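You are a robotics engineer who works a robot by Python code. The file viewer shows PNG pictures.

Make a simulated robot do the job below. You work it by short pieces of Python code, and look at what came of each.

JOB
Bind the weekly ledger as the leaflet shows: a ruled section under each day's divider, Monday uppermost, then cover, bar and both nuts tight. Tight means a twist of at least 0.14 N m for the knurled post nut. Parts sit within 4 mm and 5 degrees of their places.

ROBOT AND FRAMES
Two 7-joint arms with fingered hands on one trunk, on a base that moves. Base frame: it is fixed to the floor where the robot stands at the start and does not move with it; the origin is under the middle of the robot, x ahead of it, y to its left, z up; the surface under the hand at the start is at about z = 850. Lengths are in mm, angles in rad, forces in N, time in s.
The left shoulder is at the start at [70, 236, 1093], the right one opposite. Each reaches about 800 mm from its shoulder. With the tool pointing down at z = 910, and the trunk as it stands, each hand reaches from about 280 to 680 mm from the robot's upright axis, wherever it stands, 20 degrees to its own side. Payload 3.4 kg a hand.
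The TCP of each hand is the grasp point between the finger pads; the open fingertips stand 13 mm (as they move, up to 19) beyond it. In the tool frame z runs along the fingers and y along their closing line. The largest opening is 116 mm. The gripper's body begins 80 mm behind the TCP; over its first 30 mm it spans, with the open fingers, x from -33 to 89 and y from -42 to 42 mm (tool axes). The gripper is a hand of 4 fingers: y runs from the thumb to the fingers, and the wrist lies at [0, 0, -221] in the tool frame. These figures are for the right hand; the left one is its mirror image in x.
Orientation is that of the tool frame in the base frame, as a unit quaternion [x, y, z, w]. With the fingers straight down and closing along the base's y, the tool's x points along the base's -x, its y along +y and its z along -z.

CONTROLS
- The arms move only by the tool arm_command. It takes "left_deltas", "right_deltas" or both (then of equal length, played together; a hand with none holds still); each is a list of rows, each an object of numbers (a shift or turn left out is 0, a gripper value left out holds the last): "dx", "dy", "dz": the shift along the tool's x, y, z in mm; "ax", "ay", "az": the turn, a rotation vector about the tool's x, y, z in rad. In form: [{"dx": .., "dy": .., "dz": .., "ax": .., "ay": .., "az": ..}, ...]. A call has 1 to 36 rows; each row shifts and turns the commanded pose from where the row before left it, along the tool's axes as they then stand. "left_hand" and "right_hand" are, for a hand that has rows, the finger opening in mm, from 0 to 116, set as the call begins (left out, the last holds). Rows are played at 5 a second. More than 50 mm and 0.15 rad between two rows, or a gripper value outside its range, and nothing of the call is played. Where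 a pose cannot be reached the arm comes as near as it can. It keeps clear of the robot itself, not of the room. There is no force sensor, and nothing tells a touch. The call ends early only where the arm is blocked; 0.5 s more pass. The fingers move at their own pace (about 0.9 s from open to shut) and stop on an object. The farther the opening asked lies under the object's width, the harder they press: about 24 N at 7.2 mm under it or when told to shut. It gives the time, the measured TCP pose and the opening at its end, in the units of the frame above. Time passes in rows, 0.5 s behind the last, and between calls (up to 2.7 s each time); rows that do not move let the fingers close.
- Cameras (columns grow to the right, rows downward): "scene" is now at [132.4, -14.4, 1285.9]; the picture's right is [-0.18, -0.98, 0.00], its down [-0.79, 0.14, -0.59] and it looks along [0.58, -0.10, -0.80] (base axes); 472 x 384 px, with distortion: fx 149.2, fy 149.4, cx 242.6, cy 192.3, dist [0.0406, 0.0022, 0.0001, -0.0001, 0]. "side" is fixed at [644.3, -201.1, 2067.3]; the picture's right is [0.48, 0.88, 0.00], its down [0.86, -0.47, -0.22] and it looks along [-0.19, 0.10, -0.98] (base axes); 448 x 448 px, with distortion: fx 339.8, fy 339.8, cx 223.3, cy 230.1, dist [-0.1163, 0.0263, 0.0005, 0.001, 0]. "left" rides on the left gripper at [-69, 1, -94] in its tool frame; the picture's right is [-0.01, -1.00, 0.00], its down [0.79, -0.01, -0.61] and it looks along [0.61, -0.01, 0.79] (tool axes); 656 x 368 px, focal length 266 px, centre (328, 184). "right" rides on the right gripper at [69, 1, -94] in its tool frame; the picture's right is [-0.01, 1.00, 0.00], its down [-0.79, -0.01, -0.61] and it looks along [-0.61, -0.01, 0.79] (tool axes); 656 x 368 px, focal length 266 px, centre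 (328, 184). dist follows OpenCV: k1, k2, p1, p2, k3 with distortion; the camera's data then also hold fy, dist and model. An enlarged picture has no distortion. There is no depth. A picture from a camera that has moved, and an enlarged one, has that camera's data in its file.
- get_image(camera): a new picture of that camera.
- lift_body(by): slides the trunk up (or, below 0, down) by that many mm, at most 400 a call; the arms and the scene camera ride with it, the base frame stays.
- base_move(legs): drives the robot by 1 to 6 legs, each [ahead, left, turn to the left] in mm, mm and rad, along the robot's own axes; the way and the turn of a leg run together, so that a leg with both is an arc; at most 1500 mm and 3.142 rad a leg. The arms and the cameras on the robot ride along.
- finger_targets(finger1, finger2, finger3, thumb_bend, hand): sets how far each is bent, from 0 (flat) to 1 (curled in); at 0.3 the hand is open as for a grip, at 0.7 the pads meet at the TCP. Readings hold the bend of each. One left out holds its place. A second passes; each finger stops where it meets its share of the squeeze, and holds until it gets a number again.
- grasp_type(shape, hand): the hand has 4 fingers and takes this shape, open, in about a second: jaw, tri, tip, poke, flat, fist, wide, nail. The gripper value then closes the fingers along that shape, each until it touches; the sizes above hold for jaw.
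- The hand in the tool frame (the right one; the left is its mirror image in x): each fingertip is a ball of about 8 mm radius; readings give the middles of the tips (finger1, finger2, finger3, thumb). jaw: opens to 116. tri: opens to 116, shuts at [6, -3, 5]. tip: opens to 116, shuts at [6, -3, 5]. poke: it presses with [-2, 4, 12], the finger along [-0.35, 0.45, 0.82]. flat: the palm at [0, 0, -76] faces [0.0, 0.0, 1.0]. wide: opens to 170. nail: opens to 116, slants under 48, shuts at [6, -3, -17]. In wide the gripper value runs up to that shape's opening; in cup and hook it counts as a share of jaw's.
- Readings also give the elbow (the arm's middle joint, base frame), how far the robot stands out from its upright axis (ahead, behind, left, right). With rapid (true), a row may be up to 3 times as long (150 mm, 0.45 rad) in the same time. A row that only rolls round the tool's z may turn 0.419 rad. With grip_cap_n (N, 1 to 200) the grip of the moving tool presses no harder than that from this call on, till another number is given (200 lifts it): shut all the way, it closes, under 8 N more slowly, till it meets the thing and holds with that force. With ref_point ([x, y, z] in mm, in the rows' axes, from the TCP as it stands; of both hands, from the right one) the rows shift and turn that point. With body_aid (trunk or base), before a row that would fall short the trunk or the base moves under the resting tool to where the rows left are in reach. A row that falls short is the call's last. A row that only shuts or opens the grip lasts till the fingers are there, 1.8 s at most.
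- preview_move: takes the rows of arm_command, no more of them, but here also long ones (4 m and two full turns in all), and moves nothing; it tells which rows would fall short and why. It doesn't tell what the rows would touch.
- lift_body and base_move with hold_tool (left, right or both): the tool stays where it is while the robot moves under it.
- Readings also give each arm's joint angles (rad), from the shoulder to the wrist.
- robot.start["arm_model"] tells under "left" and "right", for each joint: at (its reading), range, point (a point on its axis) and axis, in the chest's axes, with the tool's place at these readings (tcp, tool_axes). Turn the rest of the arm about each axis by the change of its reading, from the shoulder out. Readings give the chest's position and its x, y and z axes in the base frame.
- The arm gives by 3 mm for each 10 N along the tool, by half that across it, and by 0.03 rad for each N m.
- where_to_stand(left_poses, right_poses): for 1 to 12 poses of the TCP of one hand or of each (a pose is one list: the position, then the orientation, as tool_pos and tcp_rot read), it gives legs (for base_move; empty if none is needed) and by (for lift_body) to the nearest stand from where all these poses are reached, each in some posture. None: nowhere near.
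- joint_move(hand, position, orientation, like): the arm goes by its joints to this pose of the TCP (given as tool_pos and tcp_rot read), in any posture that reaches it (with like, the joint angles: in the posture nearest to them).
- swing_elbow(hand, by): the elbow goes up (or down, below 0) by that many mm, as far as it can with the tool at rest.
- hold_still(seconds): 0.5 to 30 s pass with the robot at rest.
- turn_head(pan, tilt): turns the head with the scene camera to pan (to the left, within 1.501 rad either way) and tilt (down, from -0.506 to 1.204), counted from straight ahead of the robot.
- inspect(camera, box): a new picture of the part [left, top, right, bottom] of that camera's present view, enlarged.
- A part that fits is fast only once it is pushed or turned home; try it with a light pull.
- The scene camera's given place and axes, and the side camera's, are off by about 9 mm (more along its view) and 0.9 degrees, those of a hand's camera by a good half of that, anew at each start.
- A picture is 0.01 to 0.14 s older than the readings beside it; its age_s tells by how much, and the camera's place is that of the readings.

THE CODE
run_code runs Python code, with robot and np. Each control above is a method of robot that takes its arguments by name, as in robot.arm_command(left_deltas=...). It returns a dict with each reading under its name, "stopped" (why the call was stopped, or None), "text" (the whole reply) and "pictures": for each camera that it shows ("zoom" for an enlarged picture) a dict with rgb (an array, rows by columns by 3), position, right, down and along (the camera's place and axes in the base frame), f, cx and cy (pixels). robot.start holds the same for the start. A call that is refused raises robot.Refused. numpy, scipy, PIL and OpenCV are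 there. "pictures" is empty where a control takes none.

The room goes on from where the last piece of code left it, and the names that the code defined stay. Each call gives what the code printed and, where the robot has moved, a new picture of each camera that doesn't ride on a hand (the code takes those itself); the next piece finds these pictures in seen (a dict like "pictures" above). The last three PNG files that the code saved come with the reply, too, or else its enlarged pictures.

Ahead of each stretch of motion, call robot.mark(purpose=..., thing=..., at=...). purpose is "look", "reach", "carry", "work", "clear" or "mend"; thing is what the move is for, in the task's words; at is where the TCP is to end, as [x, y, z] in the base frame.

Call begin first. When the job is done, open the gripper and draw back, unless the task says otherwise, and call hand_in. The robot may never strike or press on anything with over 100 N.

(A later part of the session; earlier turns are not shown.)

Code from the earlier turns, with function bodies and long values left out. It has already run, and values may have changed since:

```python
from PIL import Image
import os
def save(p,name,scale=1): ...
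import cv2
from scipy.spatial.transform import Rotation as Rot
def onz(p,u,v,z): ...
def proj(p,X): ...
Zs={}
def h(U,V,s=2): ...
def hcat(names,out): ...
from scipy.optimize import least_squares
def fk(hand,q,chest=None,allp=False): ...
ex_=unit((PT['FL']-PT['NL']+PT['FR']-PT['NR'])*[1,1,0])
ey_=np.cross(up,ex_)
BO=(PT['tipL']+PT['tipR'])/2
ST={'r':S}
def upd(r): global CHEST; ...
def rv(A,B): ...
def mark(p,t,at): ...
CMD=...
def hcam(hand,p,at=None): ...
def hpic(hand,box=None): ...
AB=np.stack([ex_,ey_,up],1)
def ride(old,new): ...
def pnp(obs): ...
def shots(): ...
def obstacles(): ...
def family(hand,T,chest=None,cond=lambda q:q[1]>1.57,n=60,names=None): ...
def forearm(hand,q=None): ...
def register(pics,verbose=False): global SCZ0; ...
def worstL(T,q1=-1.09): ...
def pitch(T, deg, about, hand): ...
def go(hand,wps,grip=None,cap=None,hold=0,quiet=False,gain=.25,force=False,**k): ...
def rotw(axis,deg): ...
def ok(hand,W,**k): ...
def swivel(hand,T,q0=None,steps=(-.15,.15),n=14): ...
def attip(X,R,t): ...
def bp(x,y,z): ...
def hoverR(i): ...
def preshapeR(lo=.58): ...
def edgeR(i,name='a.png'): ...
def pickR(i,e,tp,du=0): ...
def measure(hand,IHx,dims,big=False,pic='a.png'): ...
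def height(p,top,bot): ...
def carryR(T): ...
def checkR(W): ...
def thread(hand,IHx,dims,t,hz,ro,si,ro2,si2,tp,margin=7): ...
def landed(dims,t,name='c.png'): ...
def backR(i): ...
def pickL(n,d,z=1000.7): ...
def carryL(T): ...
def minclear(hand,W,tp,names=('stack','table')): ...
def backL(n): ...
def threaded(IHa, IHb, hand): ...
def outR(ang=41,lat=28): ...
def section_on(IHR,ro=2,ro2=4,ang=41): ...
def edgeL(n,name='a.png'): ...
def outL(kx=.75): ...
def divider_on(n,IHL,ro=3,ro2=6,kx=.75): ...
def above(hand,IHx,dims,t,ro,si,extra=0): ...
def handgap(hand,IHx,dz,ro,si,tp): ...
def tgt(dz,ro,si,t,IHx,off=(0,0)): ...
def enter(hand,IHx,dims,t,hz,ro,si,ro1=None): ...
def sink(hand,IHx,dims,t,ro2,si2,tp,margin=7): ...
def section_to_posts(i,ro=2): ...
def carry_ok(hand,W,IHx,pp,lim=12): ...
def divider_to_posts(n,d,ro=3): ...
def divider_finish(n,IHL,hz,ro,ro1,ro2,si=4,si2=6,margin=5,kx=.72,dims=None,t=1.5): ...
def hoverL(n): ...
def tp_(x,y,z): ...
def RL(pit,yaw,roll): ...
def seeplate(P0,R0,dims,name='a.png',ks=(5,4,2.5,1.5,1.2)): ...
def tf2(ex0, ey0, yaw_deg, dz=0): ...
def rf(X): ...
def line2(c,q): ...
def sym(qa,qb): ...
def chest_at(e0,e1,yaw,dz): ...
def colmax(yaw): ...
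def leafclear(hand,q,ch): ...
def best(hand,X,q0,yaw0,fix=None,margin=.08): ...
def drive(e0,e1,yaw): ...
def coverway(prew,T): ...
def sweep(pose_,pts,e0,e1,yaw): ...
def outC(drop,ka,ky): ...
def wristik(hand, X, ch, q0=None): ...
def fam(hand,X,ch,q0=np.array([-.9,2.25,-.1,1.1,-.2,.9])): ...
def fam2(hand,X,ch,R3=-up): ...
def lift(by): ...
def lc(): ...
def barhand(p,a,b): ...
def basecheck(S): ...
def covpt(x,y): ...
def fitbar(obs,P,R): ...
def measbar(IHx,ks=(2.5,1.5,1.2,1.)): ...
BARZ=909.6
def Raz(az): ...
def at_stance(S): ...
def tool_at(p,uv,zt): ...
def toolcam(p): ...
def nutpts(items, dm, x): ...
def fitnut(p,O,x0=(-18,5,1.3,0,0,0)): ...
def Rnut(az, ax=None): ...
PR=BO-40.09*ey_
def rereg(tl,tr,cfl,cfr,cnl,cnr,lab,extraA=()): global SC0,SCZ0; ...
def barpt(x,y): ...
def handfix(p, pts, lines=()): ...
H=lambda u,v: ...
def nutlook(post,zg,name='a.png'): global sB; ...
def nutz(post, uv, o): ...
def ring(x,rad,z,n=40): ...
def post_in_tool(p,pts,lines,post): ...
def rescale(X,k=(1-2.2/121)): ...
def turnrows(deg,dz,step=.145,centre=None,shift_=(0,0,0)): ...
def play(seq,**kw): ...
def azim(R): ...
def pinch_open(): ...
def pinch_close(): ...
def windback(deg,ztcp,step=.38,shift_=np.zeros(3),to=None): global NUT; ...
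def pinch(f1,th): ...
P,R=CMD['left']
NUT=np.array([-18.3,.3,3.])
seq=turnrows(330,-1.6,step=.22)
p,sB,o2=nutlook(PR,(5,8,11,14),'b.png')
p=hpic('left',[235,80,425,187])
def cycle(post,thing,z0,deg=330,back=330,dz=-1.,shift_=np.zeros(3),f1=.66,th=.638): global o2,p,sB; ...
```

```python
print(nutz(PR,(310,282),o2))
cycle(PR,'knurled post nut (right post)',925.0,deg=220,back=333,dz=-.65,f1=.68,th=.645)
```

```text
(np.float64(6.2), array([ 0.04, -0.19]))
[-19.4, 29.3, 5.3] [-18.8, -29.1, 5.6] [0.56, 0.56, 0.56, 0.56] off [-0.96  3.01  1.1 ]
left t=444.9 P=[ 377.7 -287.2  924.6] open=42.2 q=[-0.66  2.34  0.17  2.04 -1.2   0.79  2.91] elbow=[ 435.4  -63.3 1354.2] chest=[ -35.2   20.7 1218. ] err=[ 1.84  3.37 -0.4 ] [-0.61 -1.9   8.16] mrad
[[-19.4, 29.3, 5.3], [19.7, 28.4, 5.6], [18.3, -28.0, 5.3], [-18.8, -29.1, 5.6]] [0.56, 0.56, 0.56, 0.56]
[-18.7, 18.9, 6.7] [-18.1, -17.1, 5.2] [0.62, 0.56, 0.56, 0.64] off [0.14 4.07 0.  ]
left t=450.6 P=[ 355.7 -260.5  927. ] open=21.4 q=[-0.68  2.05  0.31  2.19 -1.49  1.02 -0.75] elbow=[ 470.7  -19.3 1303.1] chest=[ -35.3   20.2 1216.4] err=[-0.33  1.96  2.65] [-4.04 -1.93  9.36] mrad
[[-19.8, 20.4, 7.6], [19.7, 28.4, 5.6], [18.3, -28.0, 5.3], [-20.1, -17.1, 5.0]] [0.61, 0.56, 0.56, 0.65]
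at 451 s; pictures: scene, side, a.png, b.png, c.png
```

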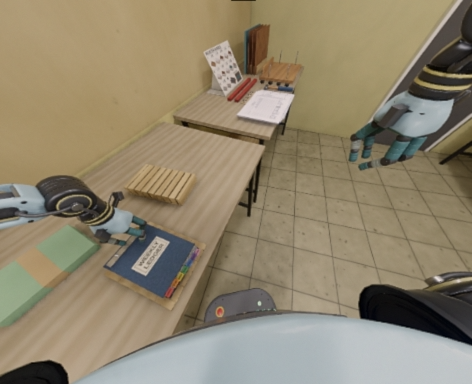

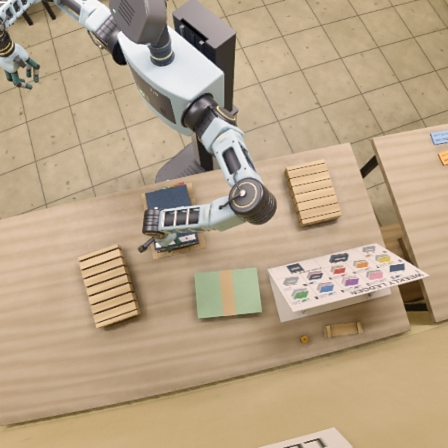

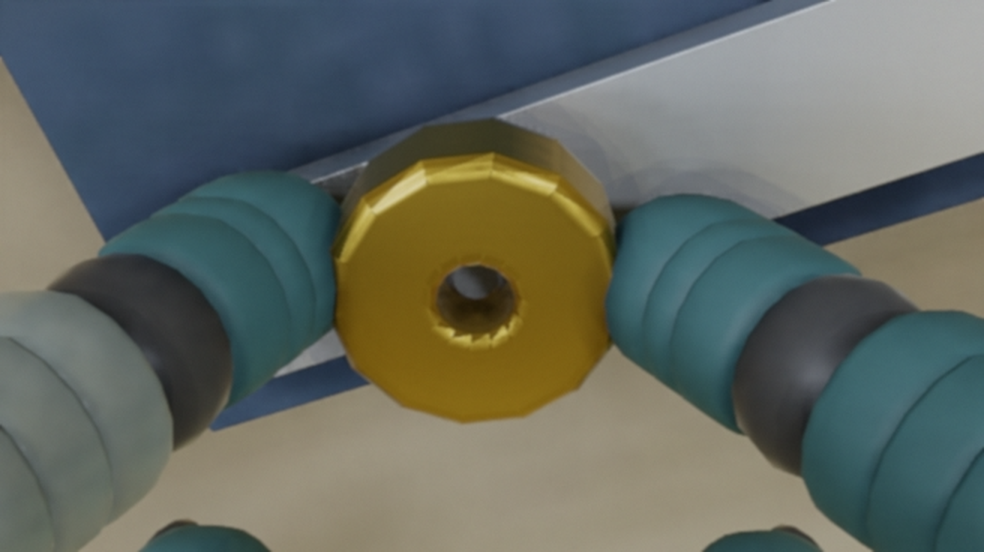

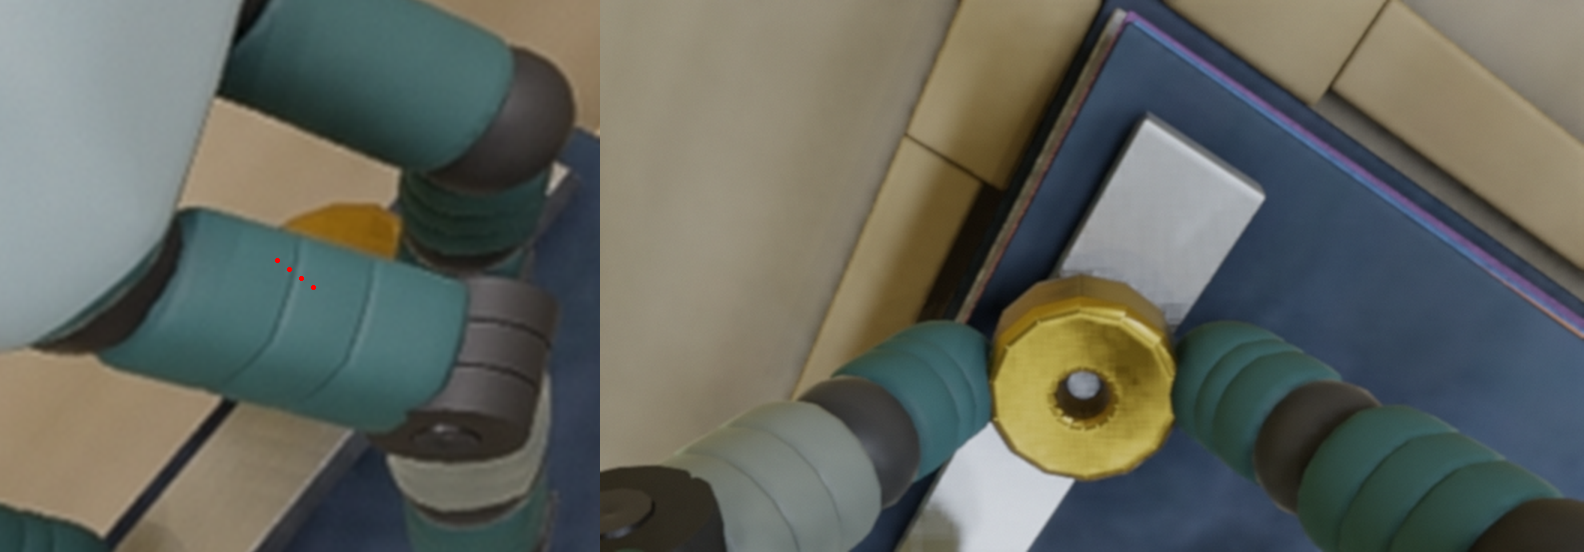

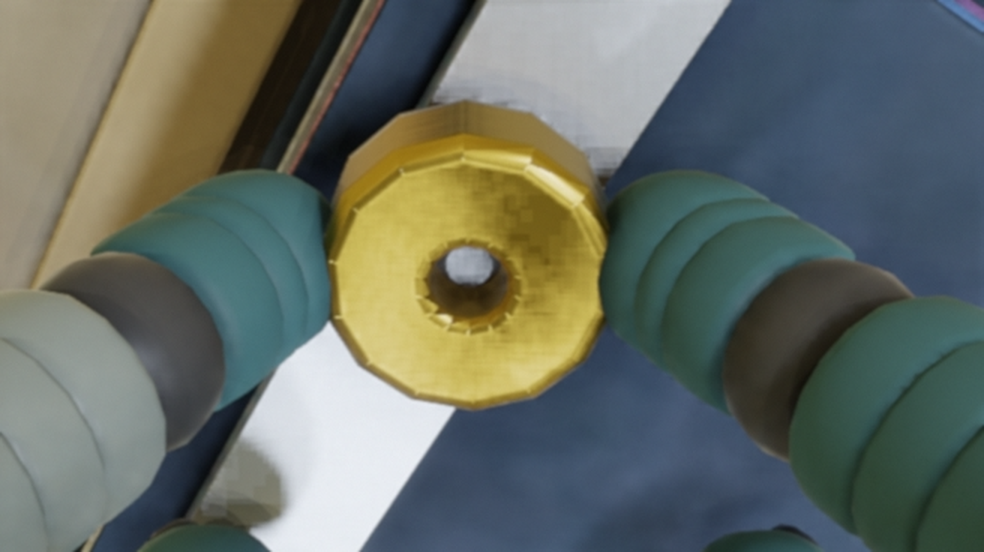

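```python
def goldmask(p):
    hsv=cv2.cvtColor(p['rgb'].astype(np.uint8),cv2.COLOR_RGB2HSV).astype(int)
    return hsv
def hole(name): 
    q=hpic('left',[275,100,385,162]); save(q,name,1.5); return q
Zs['l_u0']=hpic('left',[268,98,388,186]); save(Zs['l_u0'],'a.png',2)
seq=turnrows(12,0,step=.1); play(seq)
Zs['l_u1']=hpic('left',[268,98,388,186]); save(Zs['l_u1'],'b.png',2)
```

```text
left t=451.9 P=[ 361.2 -256.3  925.7] open=22.4 q=[-0.67  2.03  0.3   2.18 -1.49  1.04 -0.98] elbow=[ 471.1  -16.2 1299.6] chest=[ -33.5   20.2 1215.1] err=[1.39 5.55 1.35] [1.39 1.44 8.69] mrad
[[-18.8, 18.1, 6.6], [19.7, 28.4, 5.6], [18.3, -28.0, 5.3], [-17.5, -18.7, 3.8]] [0.63, 0.56, 0.56, 0.62]
at 452 s; pictures: scene, side, a.png, b.png
```

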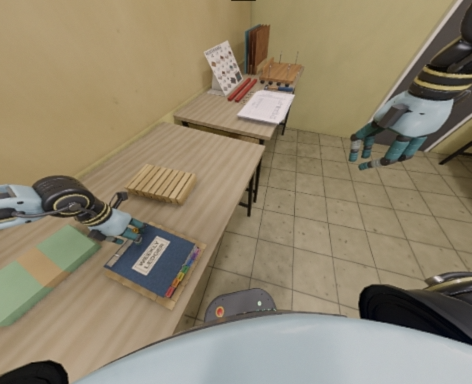

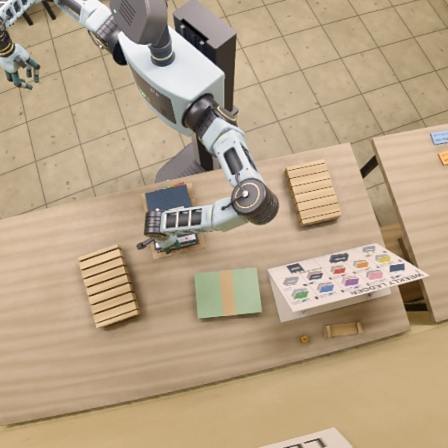

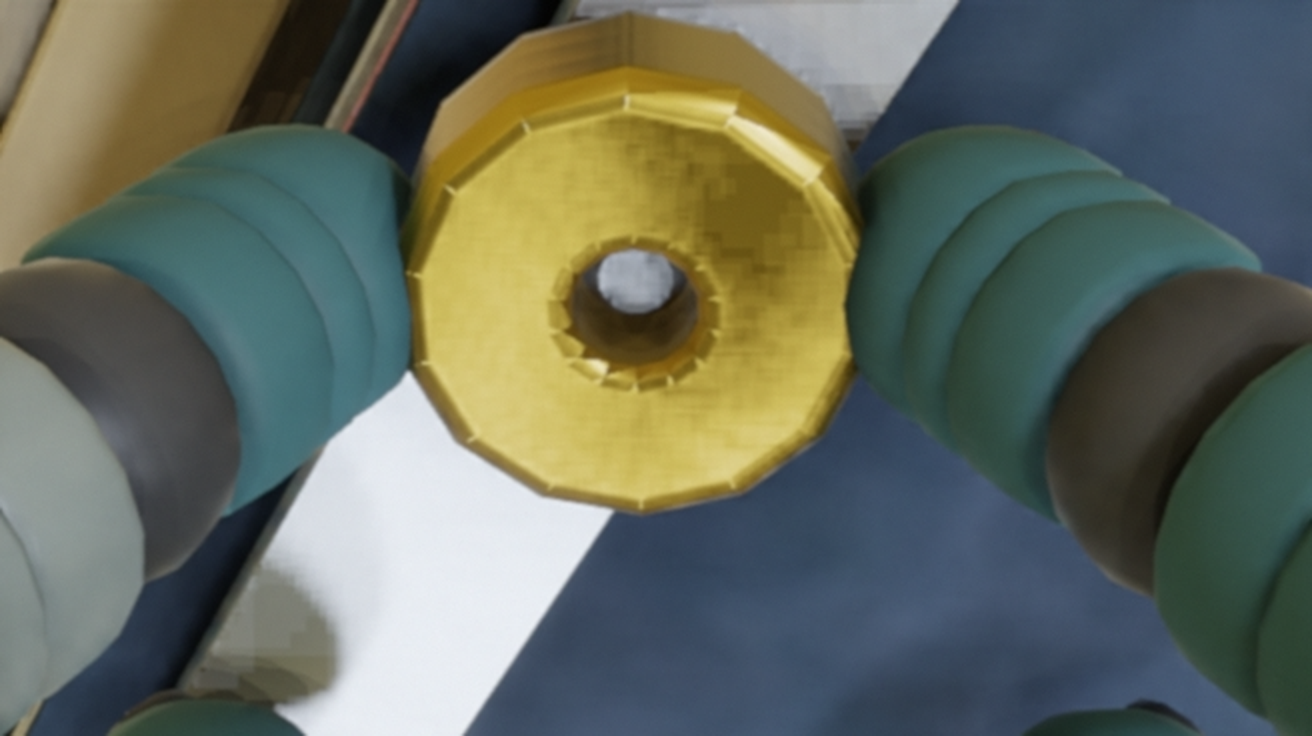

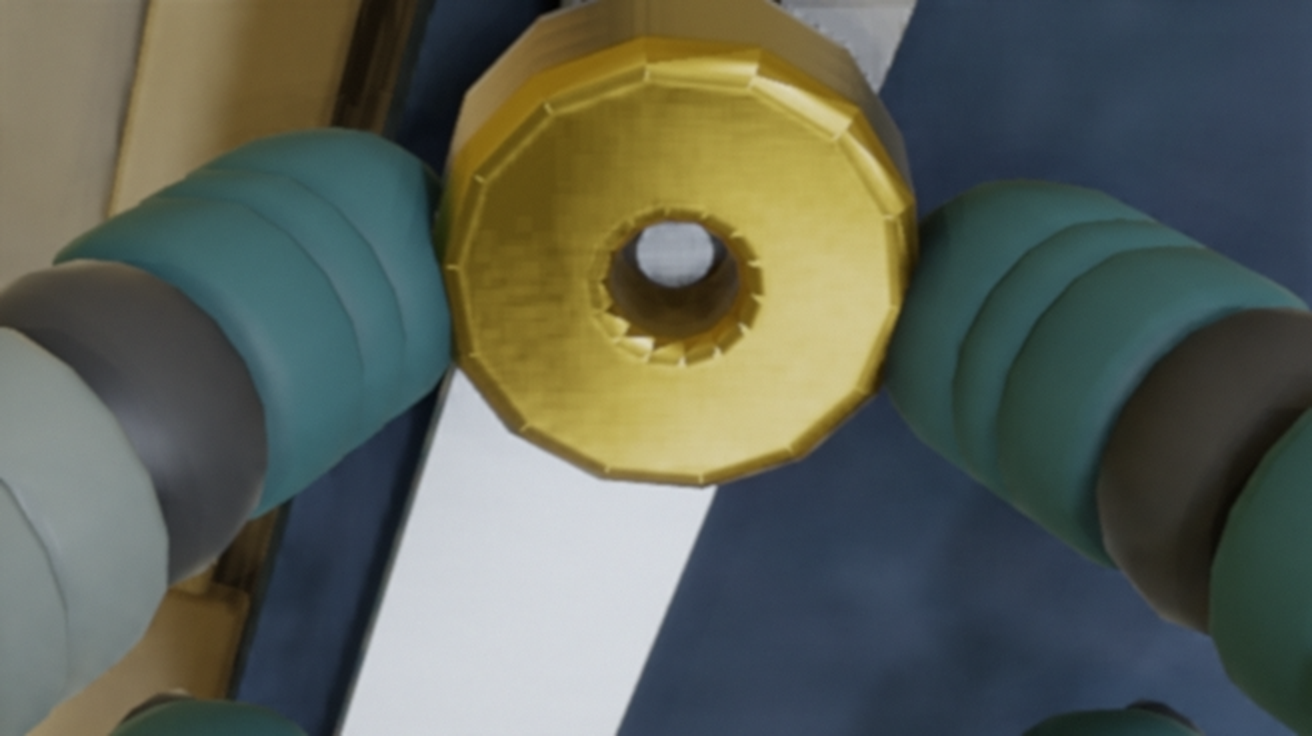

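```python
print(tool_at(Zs['l_u0'],H(635,312),2.5),tool_at(Zs['l_u1'],H(675,285),2.5),tool_at(Zs['l_t8'],H(652,392),3.5))
P,R=CMD['left']
seq=turnrows(103,-.3,step=.145,shift_=R@np.array([-.8,-.5,0])); play(seq)
p,sB,o2=nutlook(PR,(5,8,11,14),'b.png')
Zs['l_u2']=hpic('left',[268,98,388,186]); save(Zs['l_u2'],'c.png',2)
```

```text
[-17.3    2.79   2.5 ] [-19.43   0.83   2.5 ] [-21.12   2.77   3.5 ]
left t=455.3 P=[ 379.  -280.5  926.7] open=22.1 q=[-0.76  2.04  0.4   2.07 -1.46  1.05 -2.86] elbow=[ 470.5  -24.9 1296.7] chest=[ -34.6   20.3 1216.7] err=[0.6  3.56 2.65] [-3.98  0.37  7.27] mrad
[[-19.1, 19.1, 7.0], [19.7, 28.4, 5.6], [18.3, -28.0, 5.3], [-17.6, -16.5, 5.6]] [0.62, 0.56, 0.56, 0.66]
at 455 s; pictures: scene, side, b.png, c.png
```

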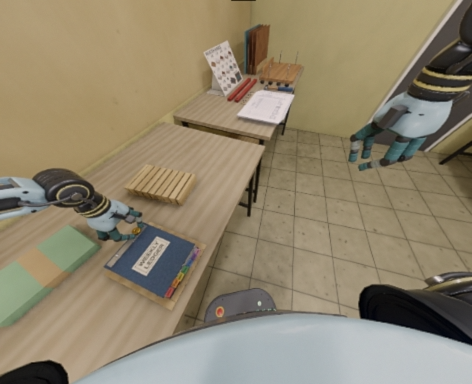

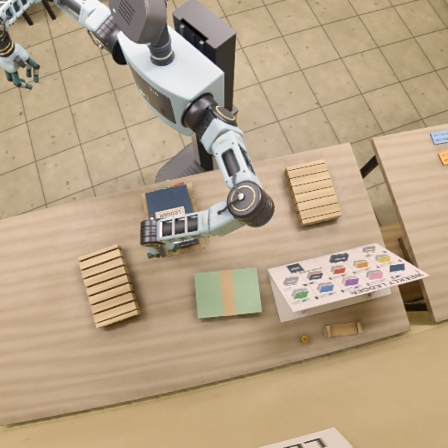

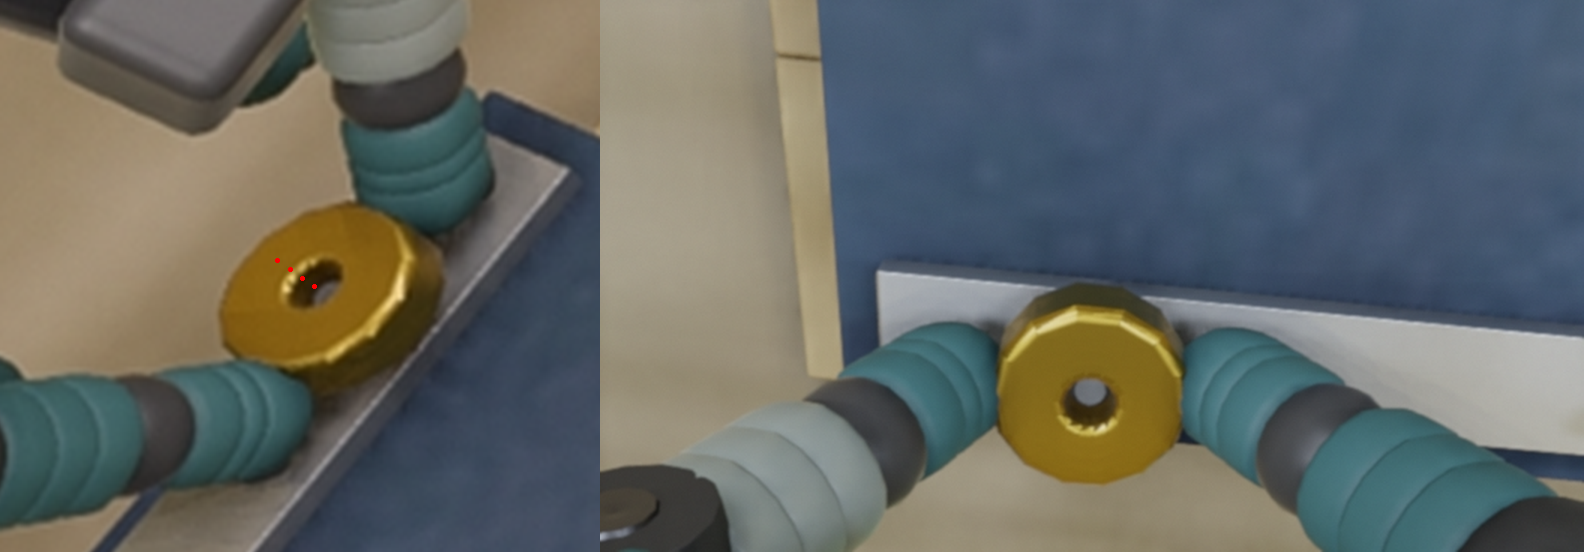

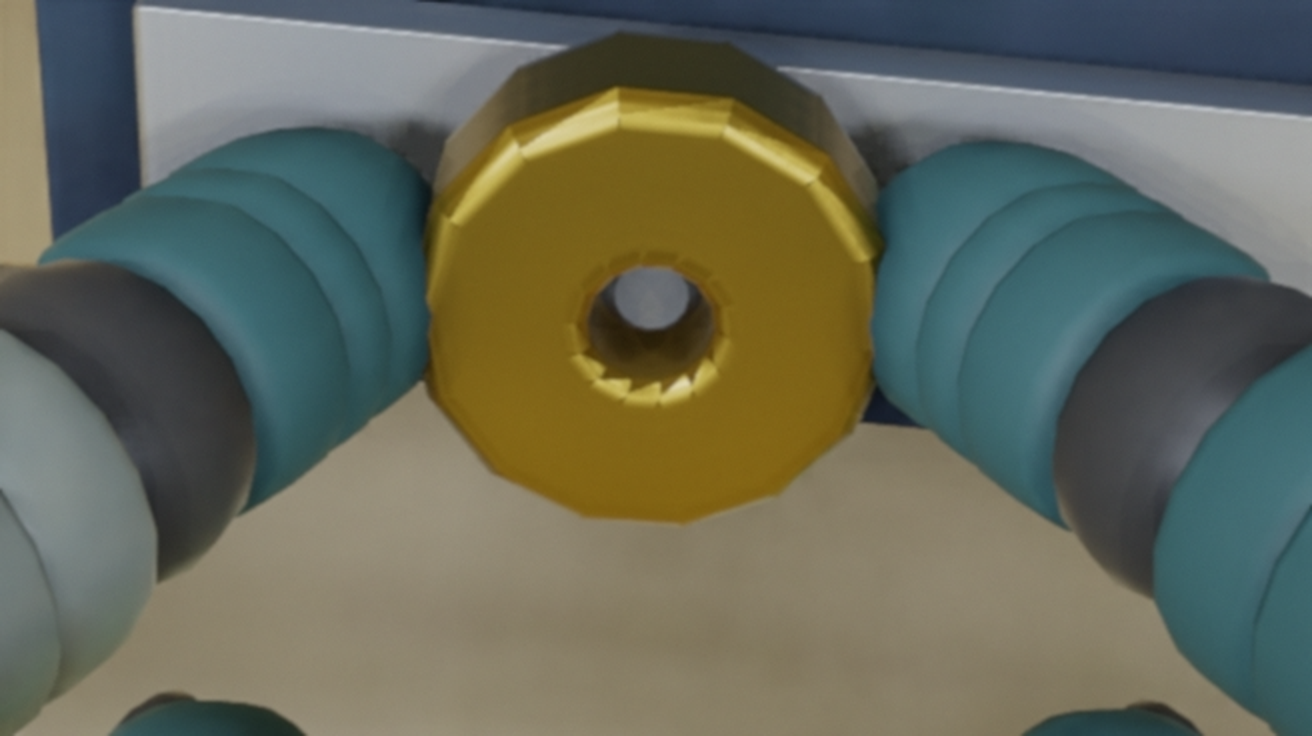

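```python
print(nutz(PR,(314,284),o2))
mark('work','knurled post nut (right post)',CMD['left'][0])
pinch(.56,.56)
play(windback(318,924.6,shift_=.4*ex_),rapid=True)
pinch(.68,.642)
BH=[268,98,388,186]
Zs['l_v0']=hpic('left',BH); save(Zs['l_v0'],'a.png',1.5); p,sB,o2=nutlook(PR,(5,8),'t.png'); Image.open('t.png').crop((0,0,600,552)).save('s0.png')
play(turnrows(64,-.15,step=.145))
Zs['l_v1']=hpic('left',BH); save(Zs['l_v1'],'b.png',1.5); p,sB,o2=nutlook(PR,(5,8),'t.png'); Image.open('t.png').crop((0,0,600,552)).save('s1.png')
hcat(['s0.png','a.png'],'a.png'); hcat(['s1.png','b.png'],'b.png')
for n in ('t.png','s0.png','s1.png'): os.remove(n)
```

```text
(np.float64(5.35), array([ 0.05, -0.28]))
[-18.9, 29.2, 4.8] [-17.6, -30.1, 4.7] [0.56, 0.56, 0.56, 0.55] off [0.6  3.26 2.25]
left t=460.1 P=[ 371.5 -291.1  926.9] open=42.6 q=[-0.68  2.31  0.21  2.04 -1.23  0.82  2.64] elbow=[ 437.1  -68.5 1347. ] chest=[ -34.6   20.1 1216.4] err=[-0.56  4.34  2.3 ] [-1.79  0.89  9.35] mrad
[[-18.9, 29.2, 4.8], [19.7, 28.4, 5.6], [18.3, -28.0, 5.3], [-18.0, -29.2, 4.5]] [0.56, 0.56, 0.56, 0.56]
[-19.1, 19.2, 6.2] [-18.4, -17.0, 4.9] [0.61, 0.56, 0.56, 0.64] off [-0.16  4.04  1.5 ]
left t=463.7 P=[ 356.2 -293.4  926.1] open=21.4 q=[-0.75  2.25  0.34  2.06 -1.33  0.91  1.63] elbow=[ 450.4  -64.  1331.2] chest=[ -33.    20.8 1217.9] err=[3.42 4.13 1.65] [-0.39  4.45 14.85] mrad
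[[-19.3, 19.7, 6.7], [19.7, 28.4, 5.6], [18.3, -28.0, 5.3], [-19.3, -16.1, 4.5]] [0.61, 0.56, 0.56, 0.63]
at 464 s; pictures: scene, side, a.png, b.png
```

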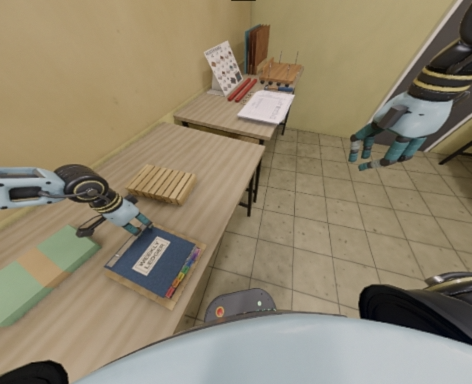

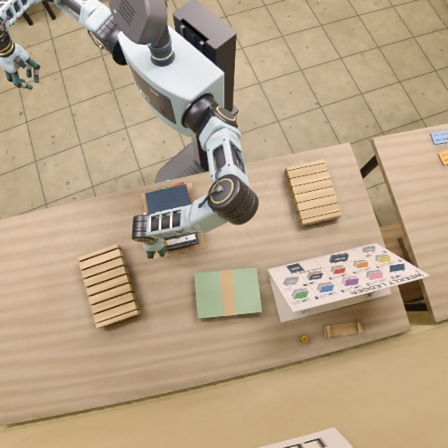

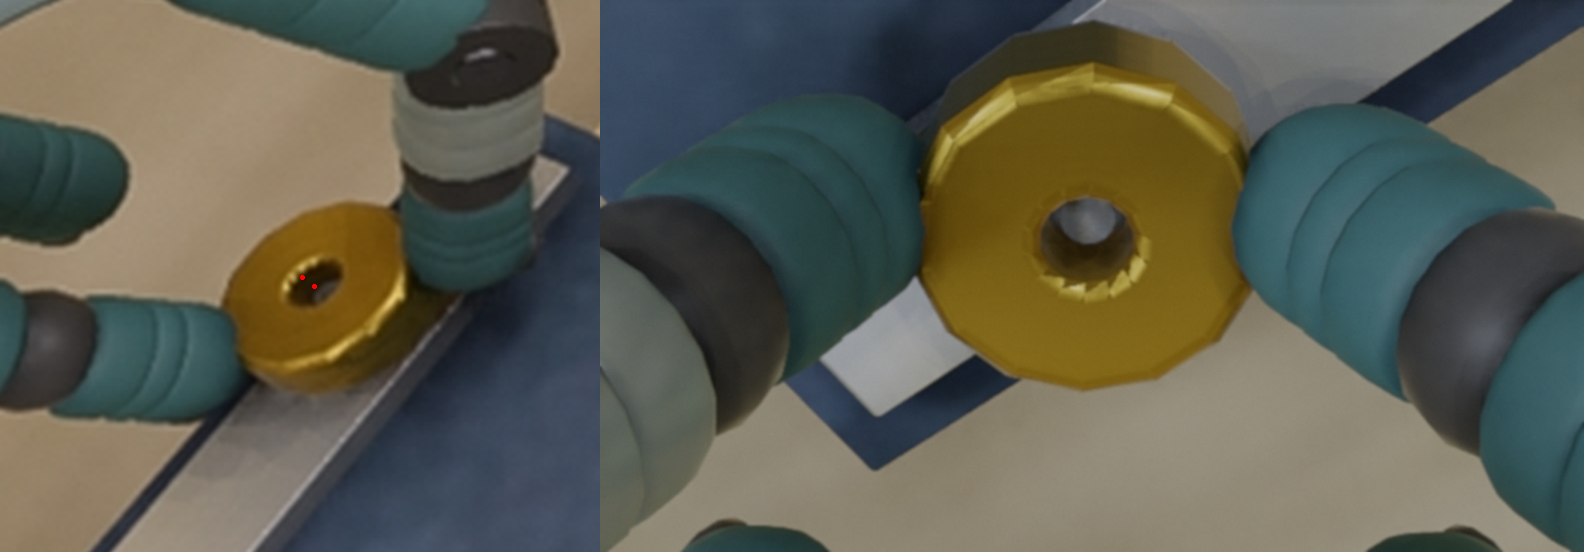

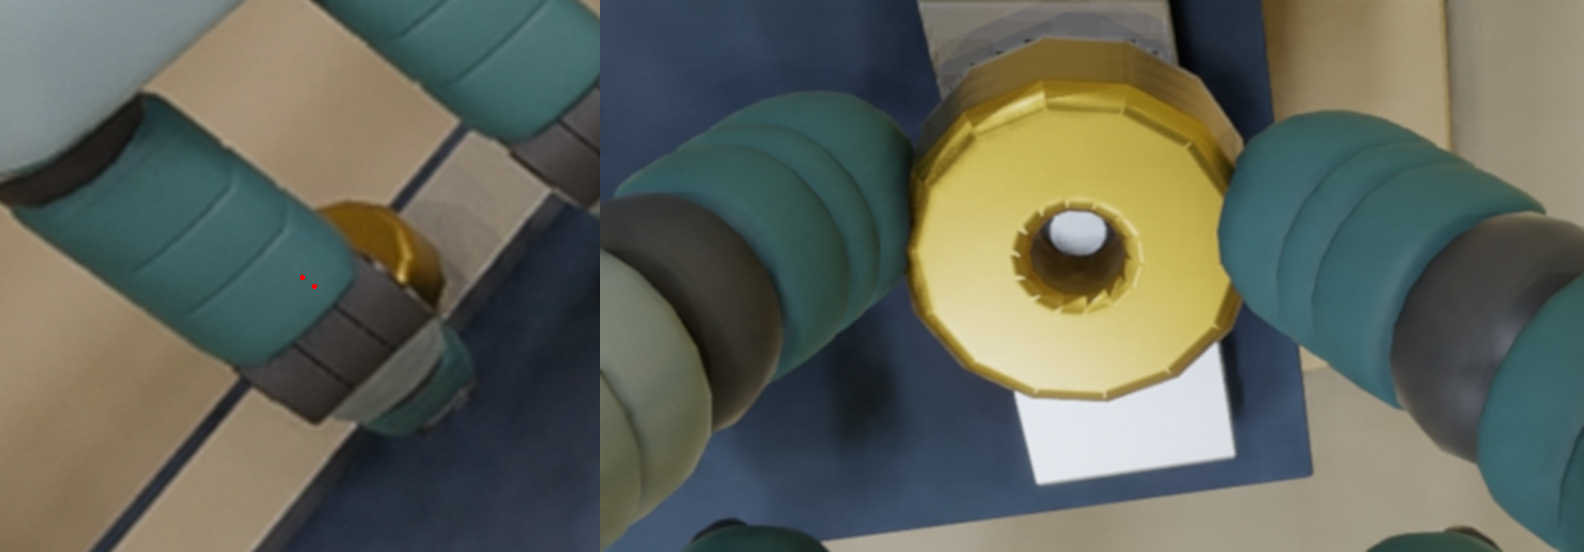

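```python
BX=[[128,0,348,124],[308,0,528,124],[228,140,428,252],[0,0,240,135],[416,0,656,135]]
def snap(): return [hpic('left',b) for b in BX]
def handmove(A,B,verbose=True):
    # motion of the hand between two sets of pictures, from the edges and corners of the binder (tool frame: mm, mrad)
    P,R=CMD['left']; M=[]
    for a,b in zip(A,B):
        ga=cv2.GaussianBlur(cv2.cvtColor(a['rgb'].astype(np.uint8),cv2.COLOR_RGB2GRAY),(0,0),1.2); gb=cv2.GaussianBlur(cv2.cvtColor(b['rgb'].astype(np.uint8),cv2.COLOR_RGB2GRAY),(0,0),1.2)
        gb=np.clip((gb.astype(float)-gb.mean())*ga.std()/gb.std()+ga.mean(),0,255).astype(np.uint8)
        mask=np.ones(ga.shape,np.uint8)
        for im in (a,b):
            hsv=cv2.cvtColor(im['rgb'].astype(np.uint8),cv2.COLOR_RGB2HSV).astype(int)
            bad=((hsv[...,0]>65)&(hsv[...,0]<100)&(hsv[...,1]>50))|((hsv[...,1]>170)&(hsv[...,0]<35))
            mask[cv2.dilate(bad.astype(np.uint8),np.ones((41,41),np.uint8))>0]=0
        pts=cv2.goodFeaturesToTrack(ga,60,.03,12,mask=mask,blockSize=9)
        if pts is None: continue
        q,st,er=cv2.calcOpticalFlowPyrLK(ga,gb,pts,None,winSize=(25,25),maxLevel=3)
        for u,v,s_ in zip(pts[:,0],q[:,0],st[:,0]):
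            if not s_: continue
            X=onz(a,*u,903.9); d=(X-BO)@AB
            if abs(d[0]+.8)<9.5 and abs(d[1])<72: X=onz(a,*u,BARZ)
            elif d[0]>17.5 or abs(d[1]-1)>79: X=onz(a,*u,854)
            M.append((a,X,v,np.linalg.norm(v-u)))
    def f(x):
        Rn=R@Rot.from_rotvec(x[3:]*1e-3).as_matrix(); Pn=P+R@x[:3]
        return np.concatenate([proj(hcam('left',a,at=(Pn,Rn)),X)[0]-v for a,X,v,_ in M]+[x*.01])
    s=least_squares(f,np.zeros(6),loss='cauchy',f_scale=.4); res=np.abs(s.fun[:-6])
    if verbose: print(len(M),'shift',s.x[:3].round(2),'turn mrad',s.x[3:].round(1),'med res',np.median(res).round(2),'inl',np.mean(res<.5).round(2))
    return s.x
SA=snap(); SA2=snap(); handmove(SA,SA2)
for i in (0,1): save(SA[i],'t%d.png'%i)
hcat(['t0.png','t1.png'],'a.png'); print(ST['r']['left_joint angles'])
```

```text
105 shift [ 0.01  0.   -0.  ] turn mrad [ 0.1 -0.3  0.1] med res 0.02 inl 1.0
[-0.747, 2.248, 0.339, 2.061, -1.326, 0.906, 1.627]
at 464 s; pictures: t0.png, t1.png, a.png
```

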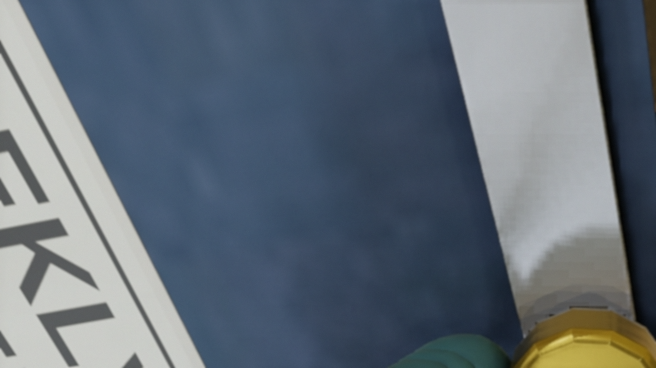

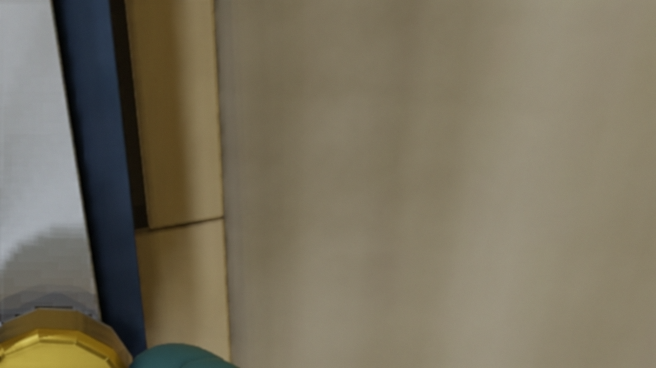

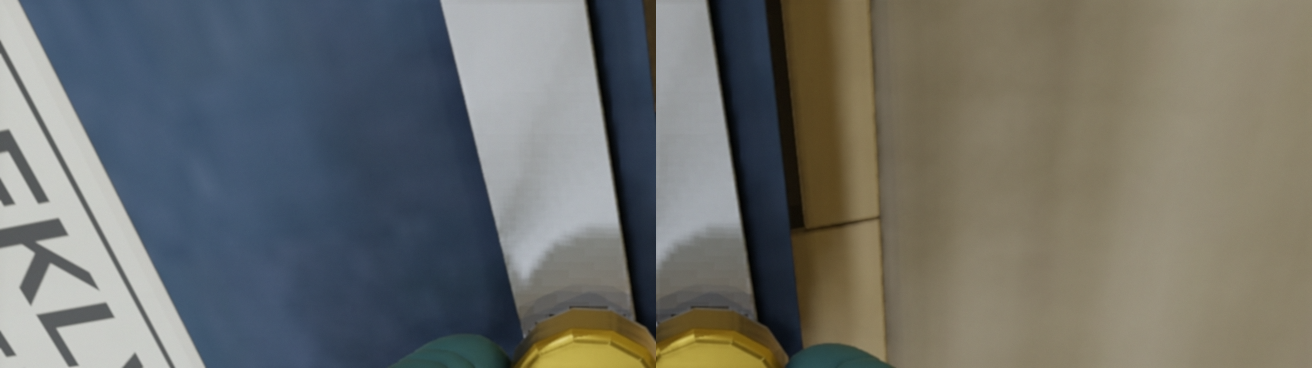

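```python
q0=np.array(ST['r']['left_joint angles'])
pinch(.56,.56)
SBp=snap(); x=handmove(SA,SBp); print(np.array(ST['r']['left_joint angles'])-q0)
def wrench(x,nut=None):
    nut=NUT if nut is None else nut
    F=np.array([x[0]/.15,x[1]/.15,x[2]/.3]); Tz=x[5]*1e-3/.03; Tn=Tz-(nut[0]*F[1]-nut[1]*F[0])*1e-3
    print('force on nut',F.round(1),'torque about tool z %.3f, about the nut %.3f'%(Tz,Tn))
wrench(x)
Zs['l_v2']=hpic('left',BH); save(Zs['l_v2'],'b.png',1.5)
```

```text
[-19.0, 27.8, 5.6] [-18.7, -29.6, 5.1] [0.56, 0.56, 0.56, 0.56] off [-0.18  3.23  2.15]
102 shift [ 1.51  2.19 -0.27] turn mrad [ 0.9 -0.8  3.7] med res 0.08 inl 0.8
[-0.  0.  0.  0.  0.  0.  0.]
force on nut [10.  14.6 -0.9] torque about tool z 0.125, about the nut 0.394
at 465 s; pictures: scene, side, b.png
```

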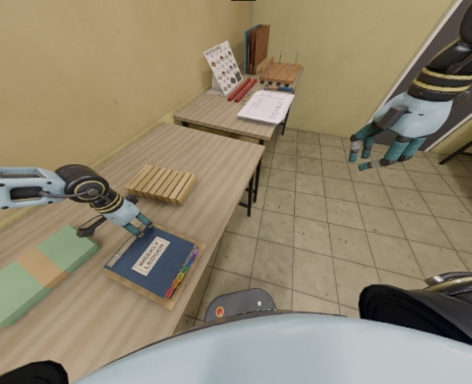

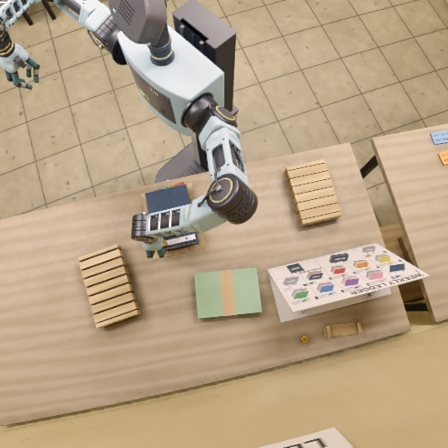

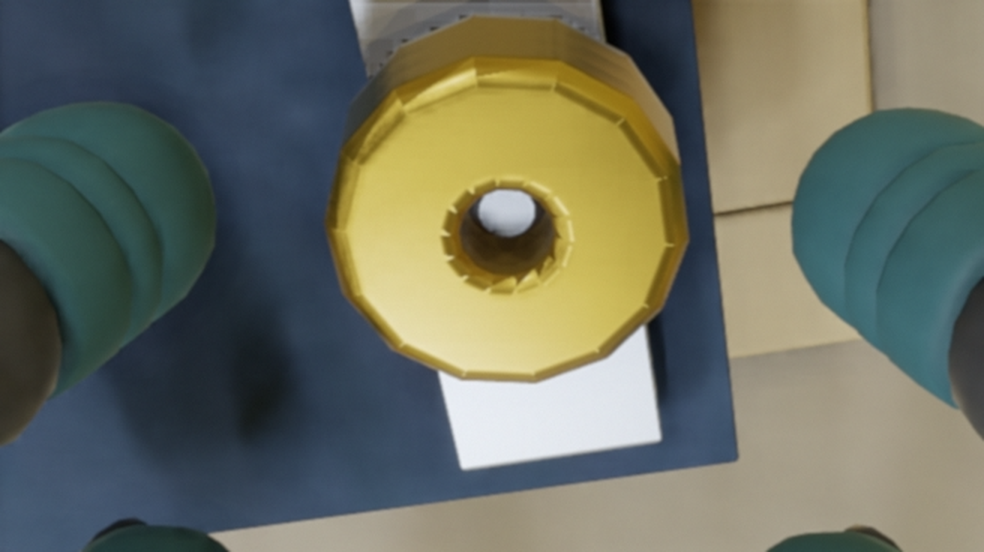

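```python
np.set_printoptions(precision=3,suppress=True)
q1=np.array(ST['r']['left_joint angles']); print(q0,q1,(q1-q0)*1e3)
a=fk('left',q0); b=fk('left',q1); print((b[0]-a[0])@a[1],rv(a[1],b[1])*1e3)
print(ST['r']['text'])
np.set_printoptions(precision=2,suppress=True)
print(azim(CMD['left'][1]),tool_at(Zs['l_v2'],h(508,236,1.5),2.))
```

```text
[-0.747  2.248  0.339  2.061 -1.326  0.906  1.627] [-0.75   2.25   0.342  2.063 -1.325  0.906  1.627] [-3.  2.  3.  2.  1.  0.  0.]
[0.328 1.697 0.363] [-2.261 -1.214  3.65 ]
time_s: 464.7
left_tool_pos: [352.6, -294.3, 926.6]
left_tcp_rot: [-0.529, 0.848, 0.001, -0.002]
left_opening: 42.1
left_shape: fingers
left_bend: [0.56, 0.56, 0.56, 0.56]
left_fingertips: [[-19.0, 27.8, 5.6], [19.7, 28.4, 5.6], [18.3, -28.0, 5.3], [-18.7, -29.6, 5.1]]
left_joint angles: [-0.75, 2.25, 0.342, 2.063, -1.325, 0.906, 1.627]
left_elbow: [449.0, -64.3, 1327.0]
right_tool_pos: [-278.9, -413.6, 1165.1]
right_tcp_rot: [-0.215, 0.977, 0.002, 0.002]
right_opening: 13.6
right_shape: fingers
right_bend: [0.7, 0.7, 0.61, 0.62]
right_fingertips: [[19.7, 8.7, 3.6], [-19.1, 7.8, 4.2], [-19.9, -20.8, 5.2], [18.1, -20.8, 5.1]]
right_joint angles: [-0.267, 1.78, 0.738, 2.044, -1.159, 1.874, 0.475]
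right_elbow: [-485.7, -216.3, 1283.4]
trunk travel left (down, up): [-724.0, 216.0]
robot x, y, heading: [-34.7, 21.8, -1.307]
stands out: [470.0, 263.0, 520.0, 570.0]
chest position: [-34.8, 21.0, 1217.5]
chest axes: [[0.2631, -0.9648, -0.002], [0.9648, 0.2631, 0.0003], [0.0002, -0.002, 1.0]]
head pan, tilt: [-0.176, 0.932]
-101.00652788016862 [-17.94   0.69   2.  ]
at 465 s; pictures: none, as the robot has not moved
```

```python
mark('work','knurled post nut (right post)',CMD['left'][0])
r=upd(robot.arm_command(left_deltas=[{'dx':0.}],left_hand=0.,grip_cap_n=200)); print(r['time_s'],r['left_shape'],r['left_opening'],r['left_fingertips'],r['left_bend'],r['left_joint angles'])
Zs['l_v3']=hpic('left',BH); save(Zs['l_v3'],'b.png',1.5)
SC_=snap(); handmove(SBp,SC_)
```

```text
466.1 tri 16.5 [[-18.9, 20.6, 3.9], [19.0, 8.9, 5.0], [19.1, -8.9, 5.1], [-18.8, -20.5, 4.3]] [0.62, 0.69, 0.69, 0.62] [-0.75, 2.25, 0.342, 2.063, -1.325, 0.906, 1.627]
111 shift [-0.04 -0.2   0.09] turn mrad [ 0.4 -1.2  0.3] med res 0.05 inl 0.83
at 466 s; pictures: scene, side, b.png
```

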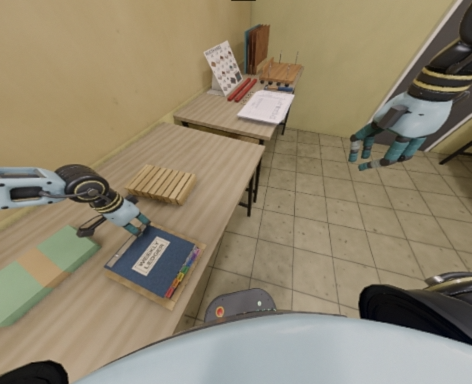

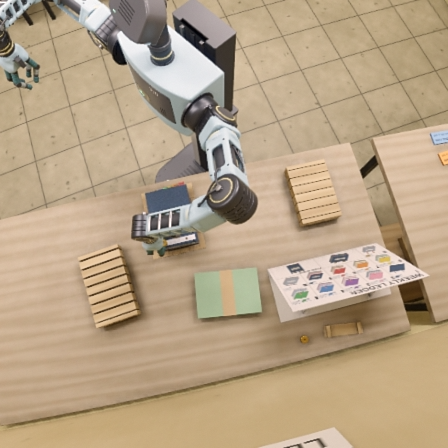

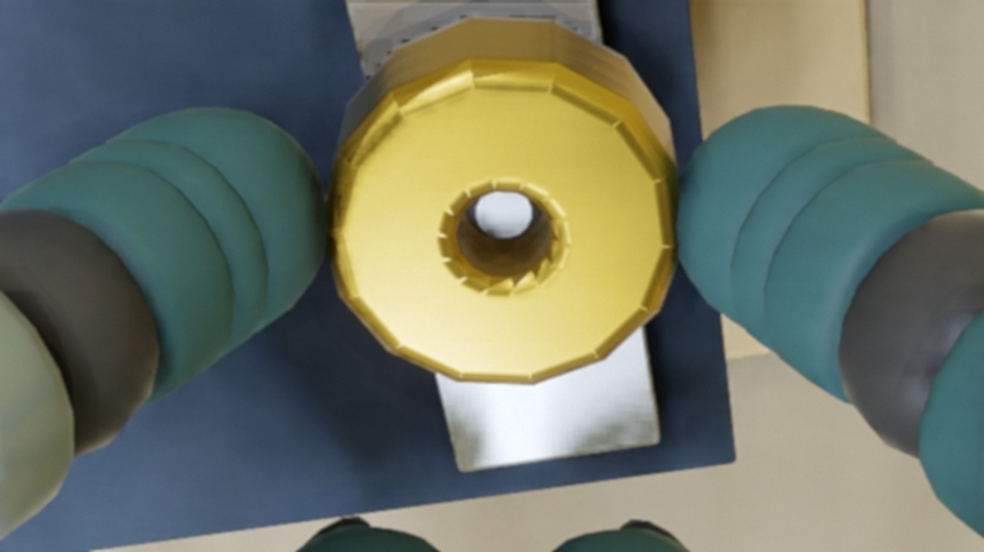

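```python
r=upd(robot.hold_still(seconds=1.5)); print(r['time_s'],r['left_opening'],r['left_fingertips'],r['left_bend'],r['left_joint angles'])
Zs['l_v4']=hpic('left',BH); save(Zs['l_v4'],'b.png',1.5)
SD_=snap(); handmove(SBp,SD_)
```

```text
467.6 14.8 [[-18.3, 18.0, 3.9], [19.0, 4.5, 1.8], [19.1, -4.7, 3.0], [-19.0, -17.8, 3.3]] [0.63, 0.71, 0.72, 0.62] [-0.75, 2.25, 0.34, 2.063, -1.326, 0.904, 1.627]
99 shift [-0.53 -0.43  0.36] turn mrad [-0.7  1.3 -0.8] med res 0.04 inl 0.84
at 468 s; pictures: scene, side, b.png
```

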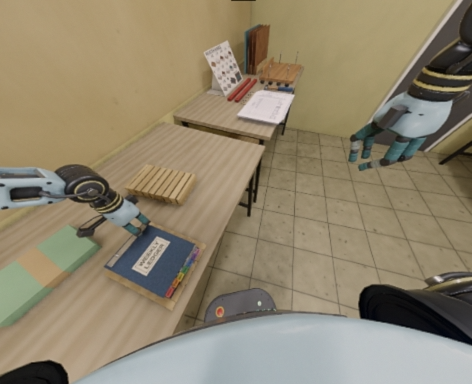

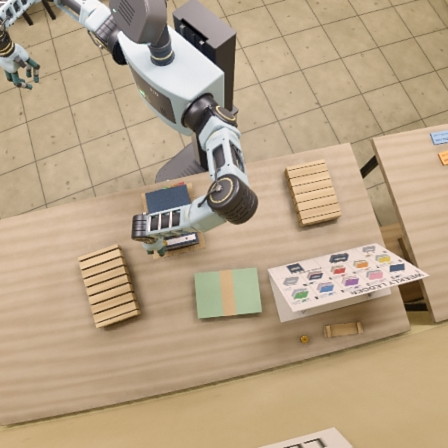

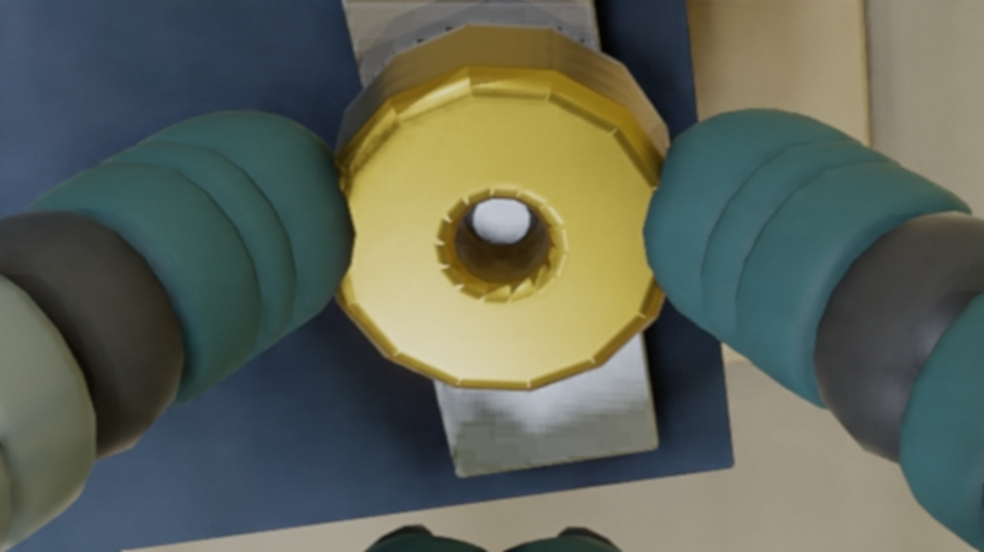

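```python
play(turnrows(38.6,-2.3,step=.07))
Zs['l_v5']=hpic('left',BH); save(Zs['l_v5'],'b.png',1.5); SE_=snap()
p,sB,o2=nutlook(PR,(5,8),'a.png')
```

```text
left t=470.3 P=[ 343.6 -286.3  926. ] open=15.4 q=[-0.76  2.21  0.36  2.1  -1.38  0.93  1.01] elbow=[ 454.6  -60.1 1324.5] chest=[ -35.2   21.3 1217.6] err=[-0.64  2.66  3.85] [ 0.   -0.   17.41] mrad
[[-18.3, 18.0, 3.9], [19.0, 4.5, 1.8], [19.1, -4.7, 3.0], [-20.4, -16.9, 3.9]] [0.64, 0.72, 0.72, 0.62]
at 470 s; pictures: scene, side, b.png, a.png
```

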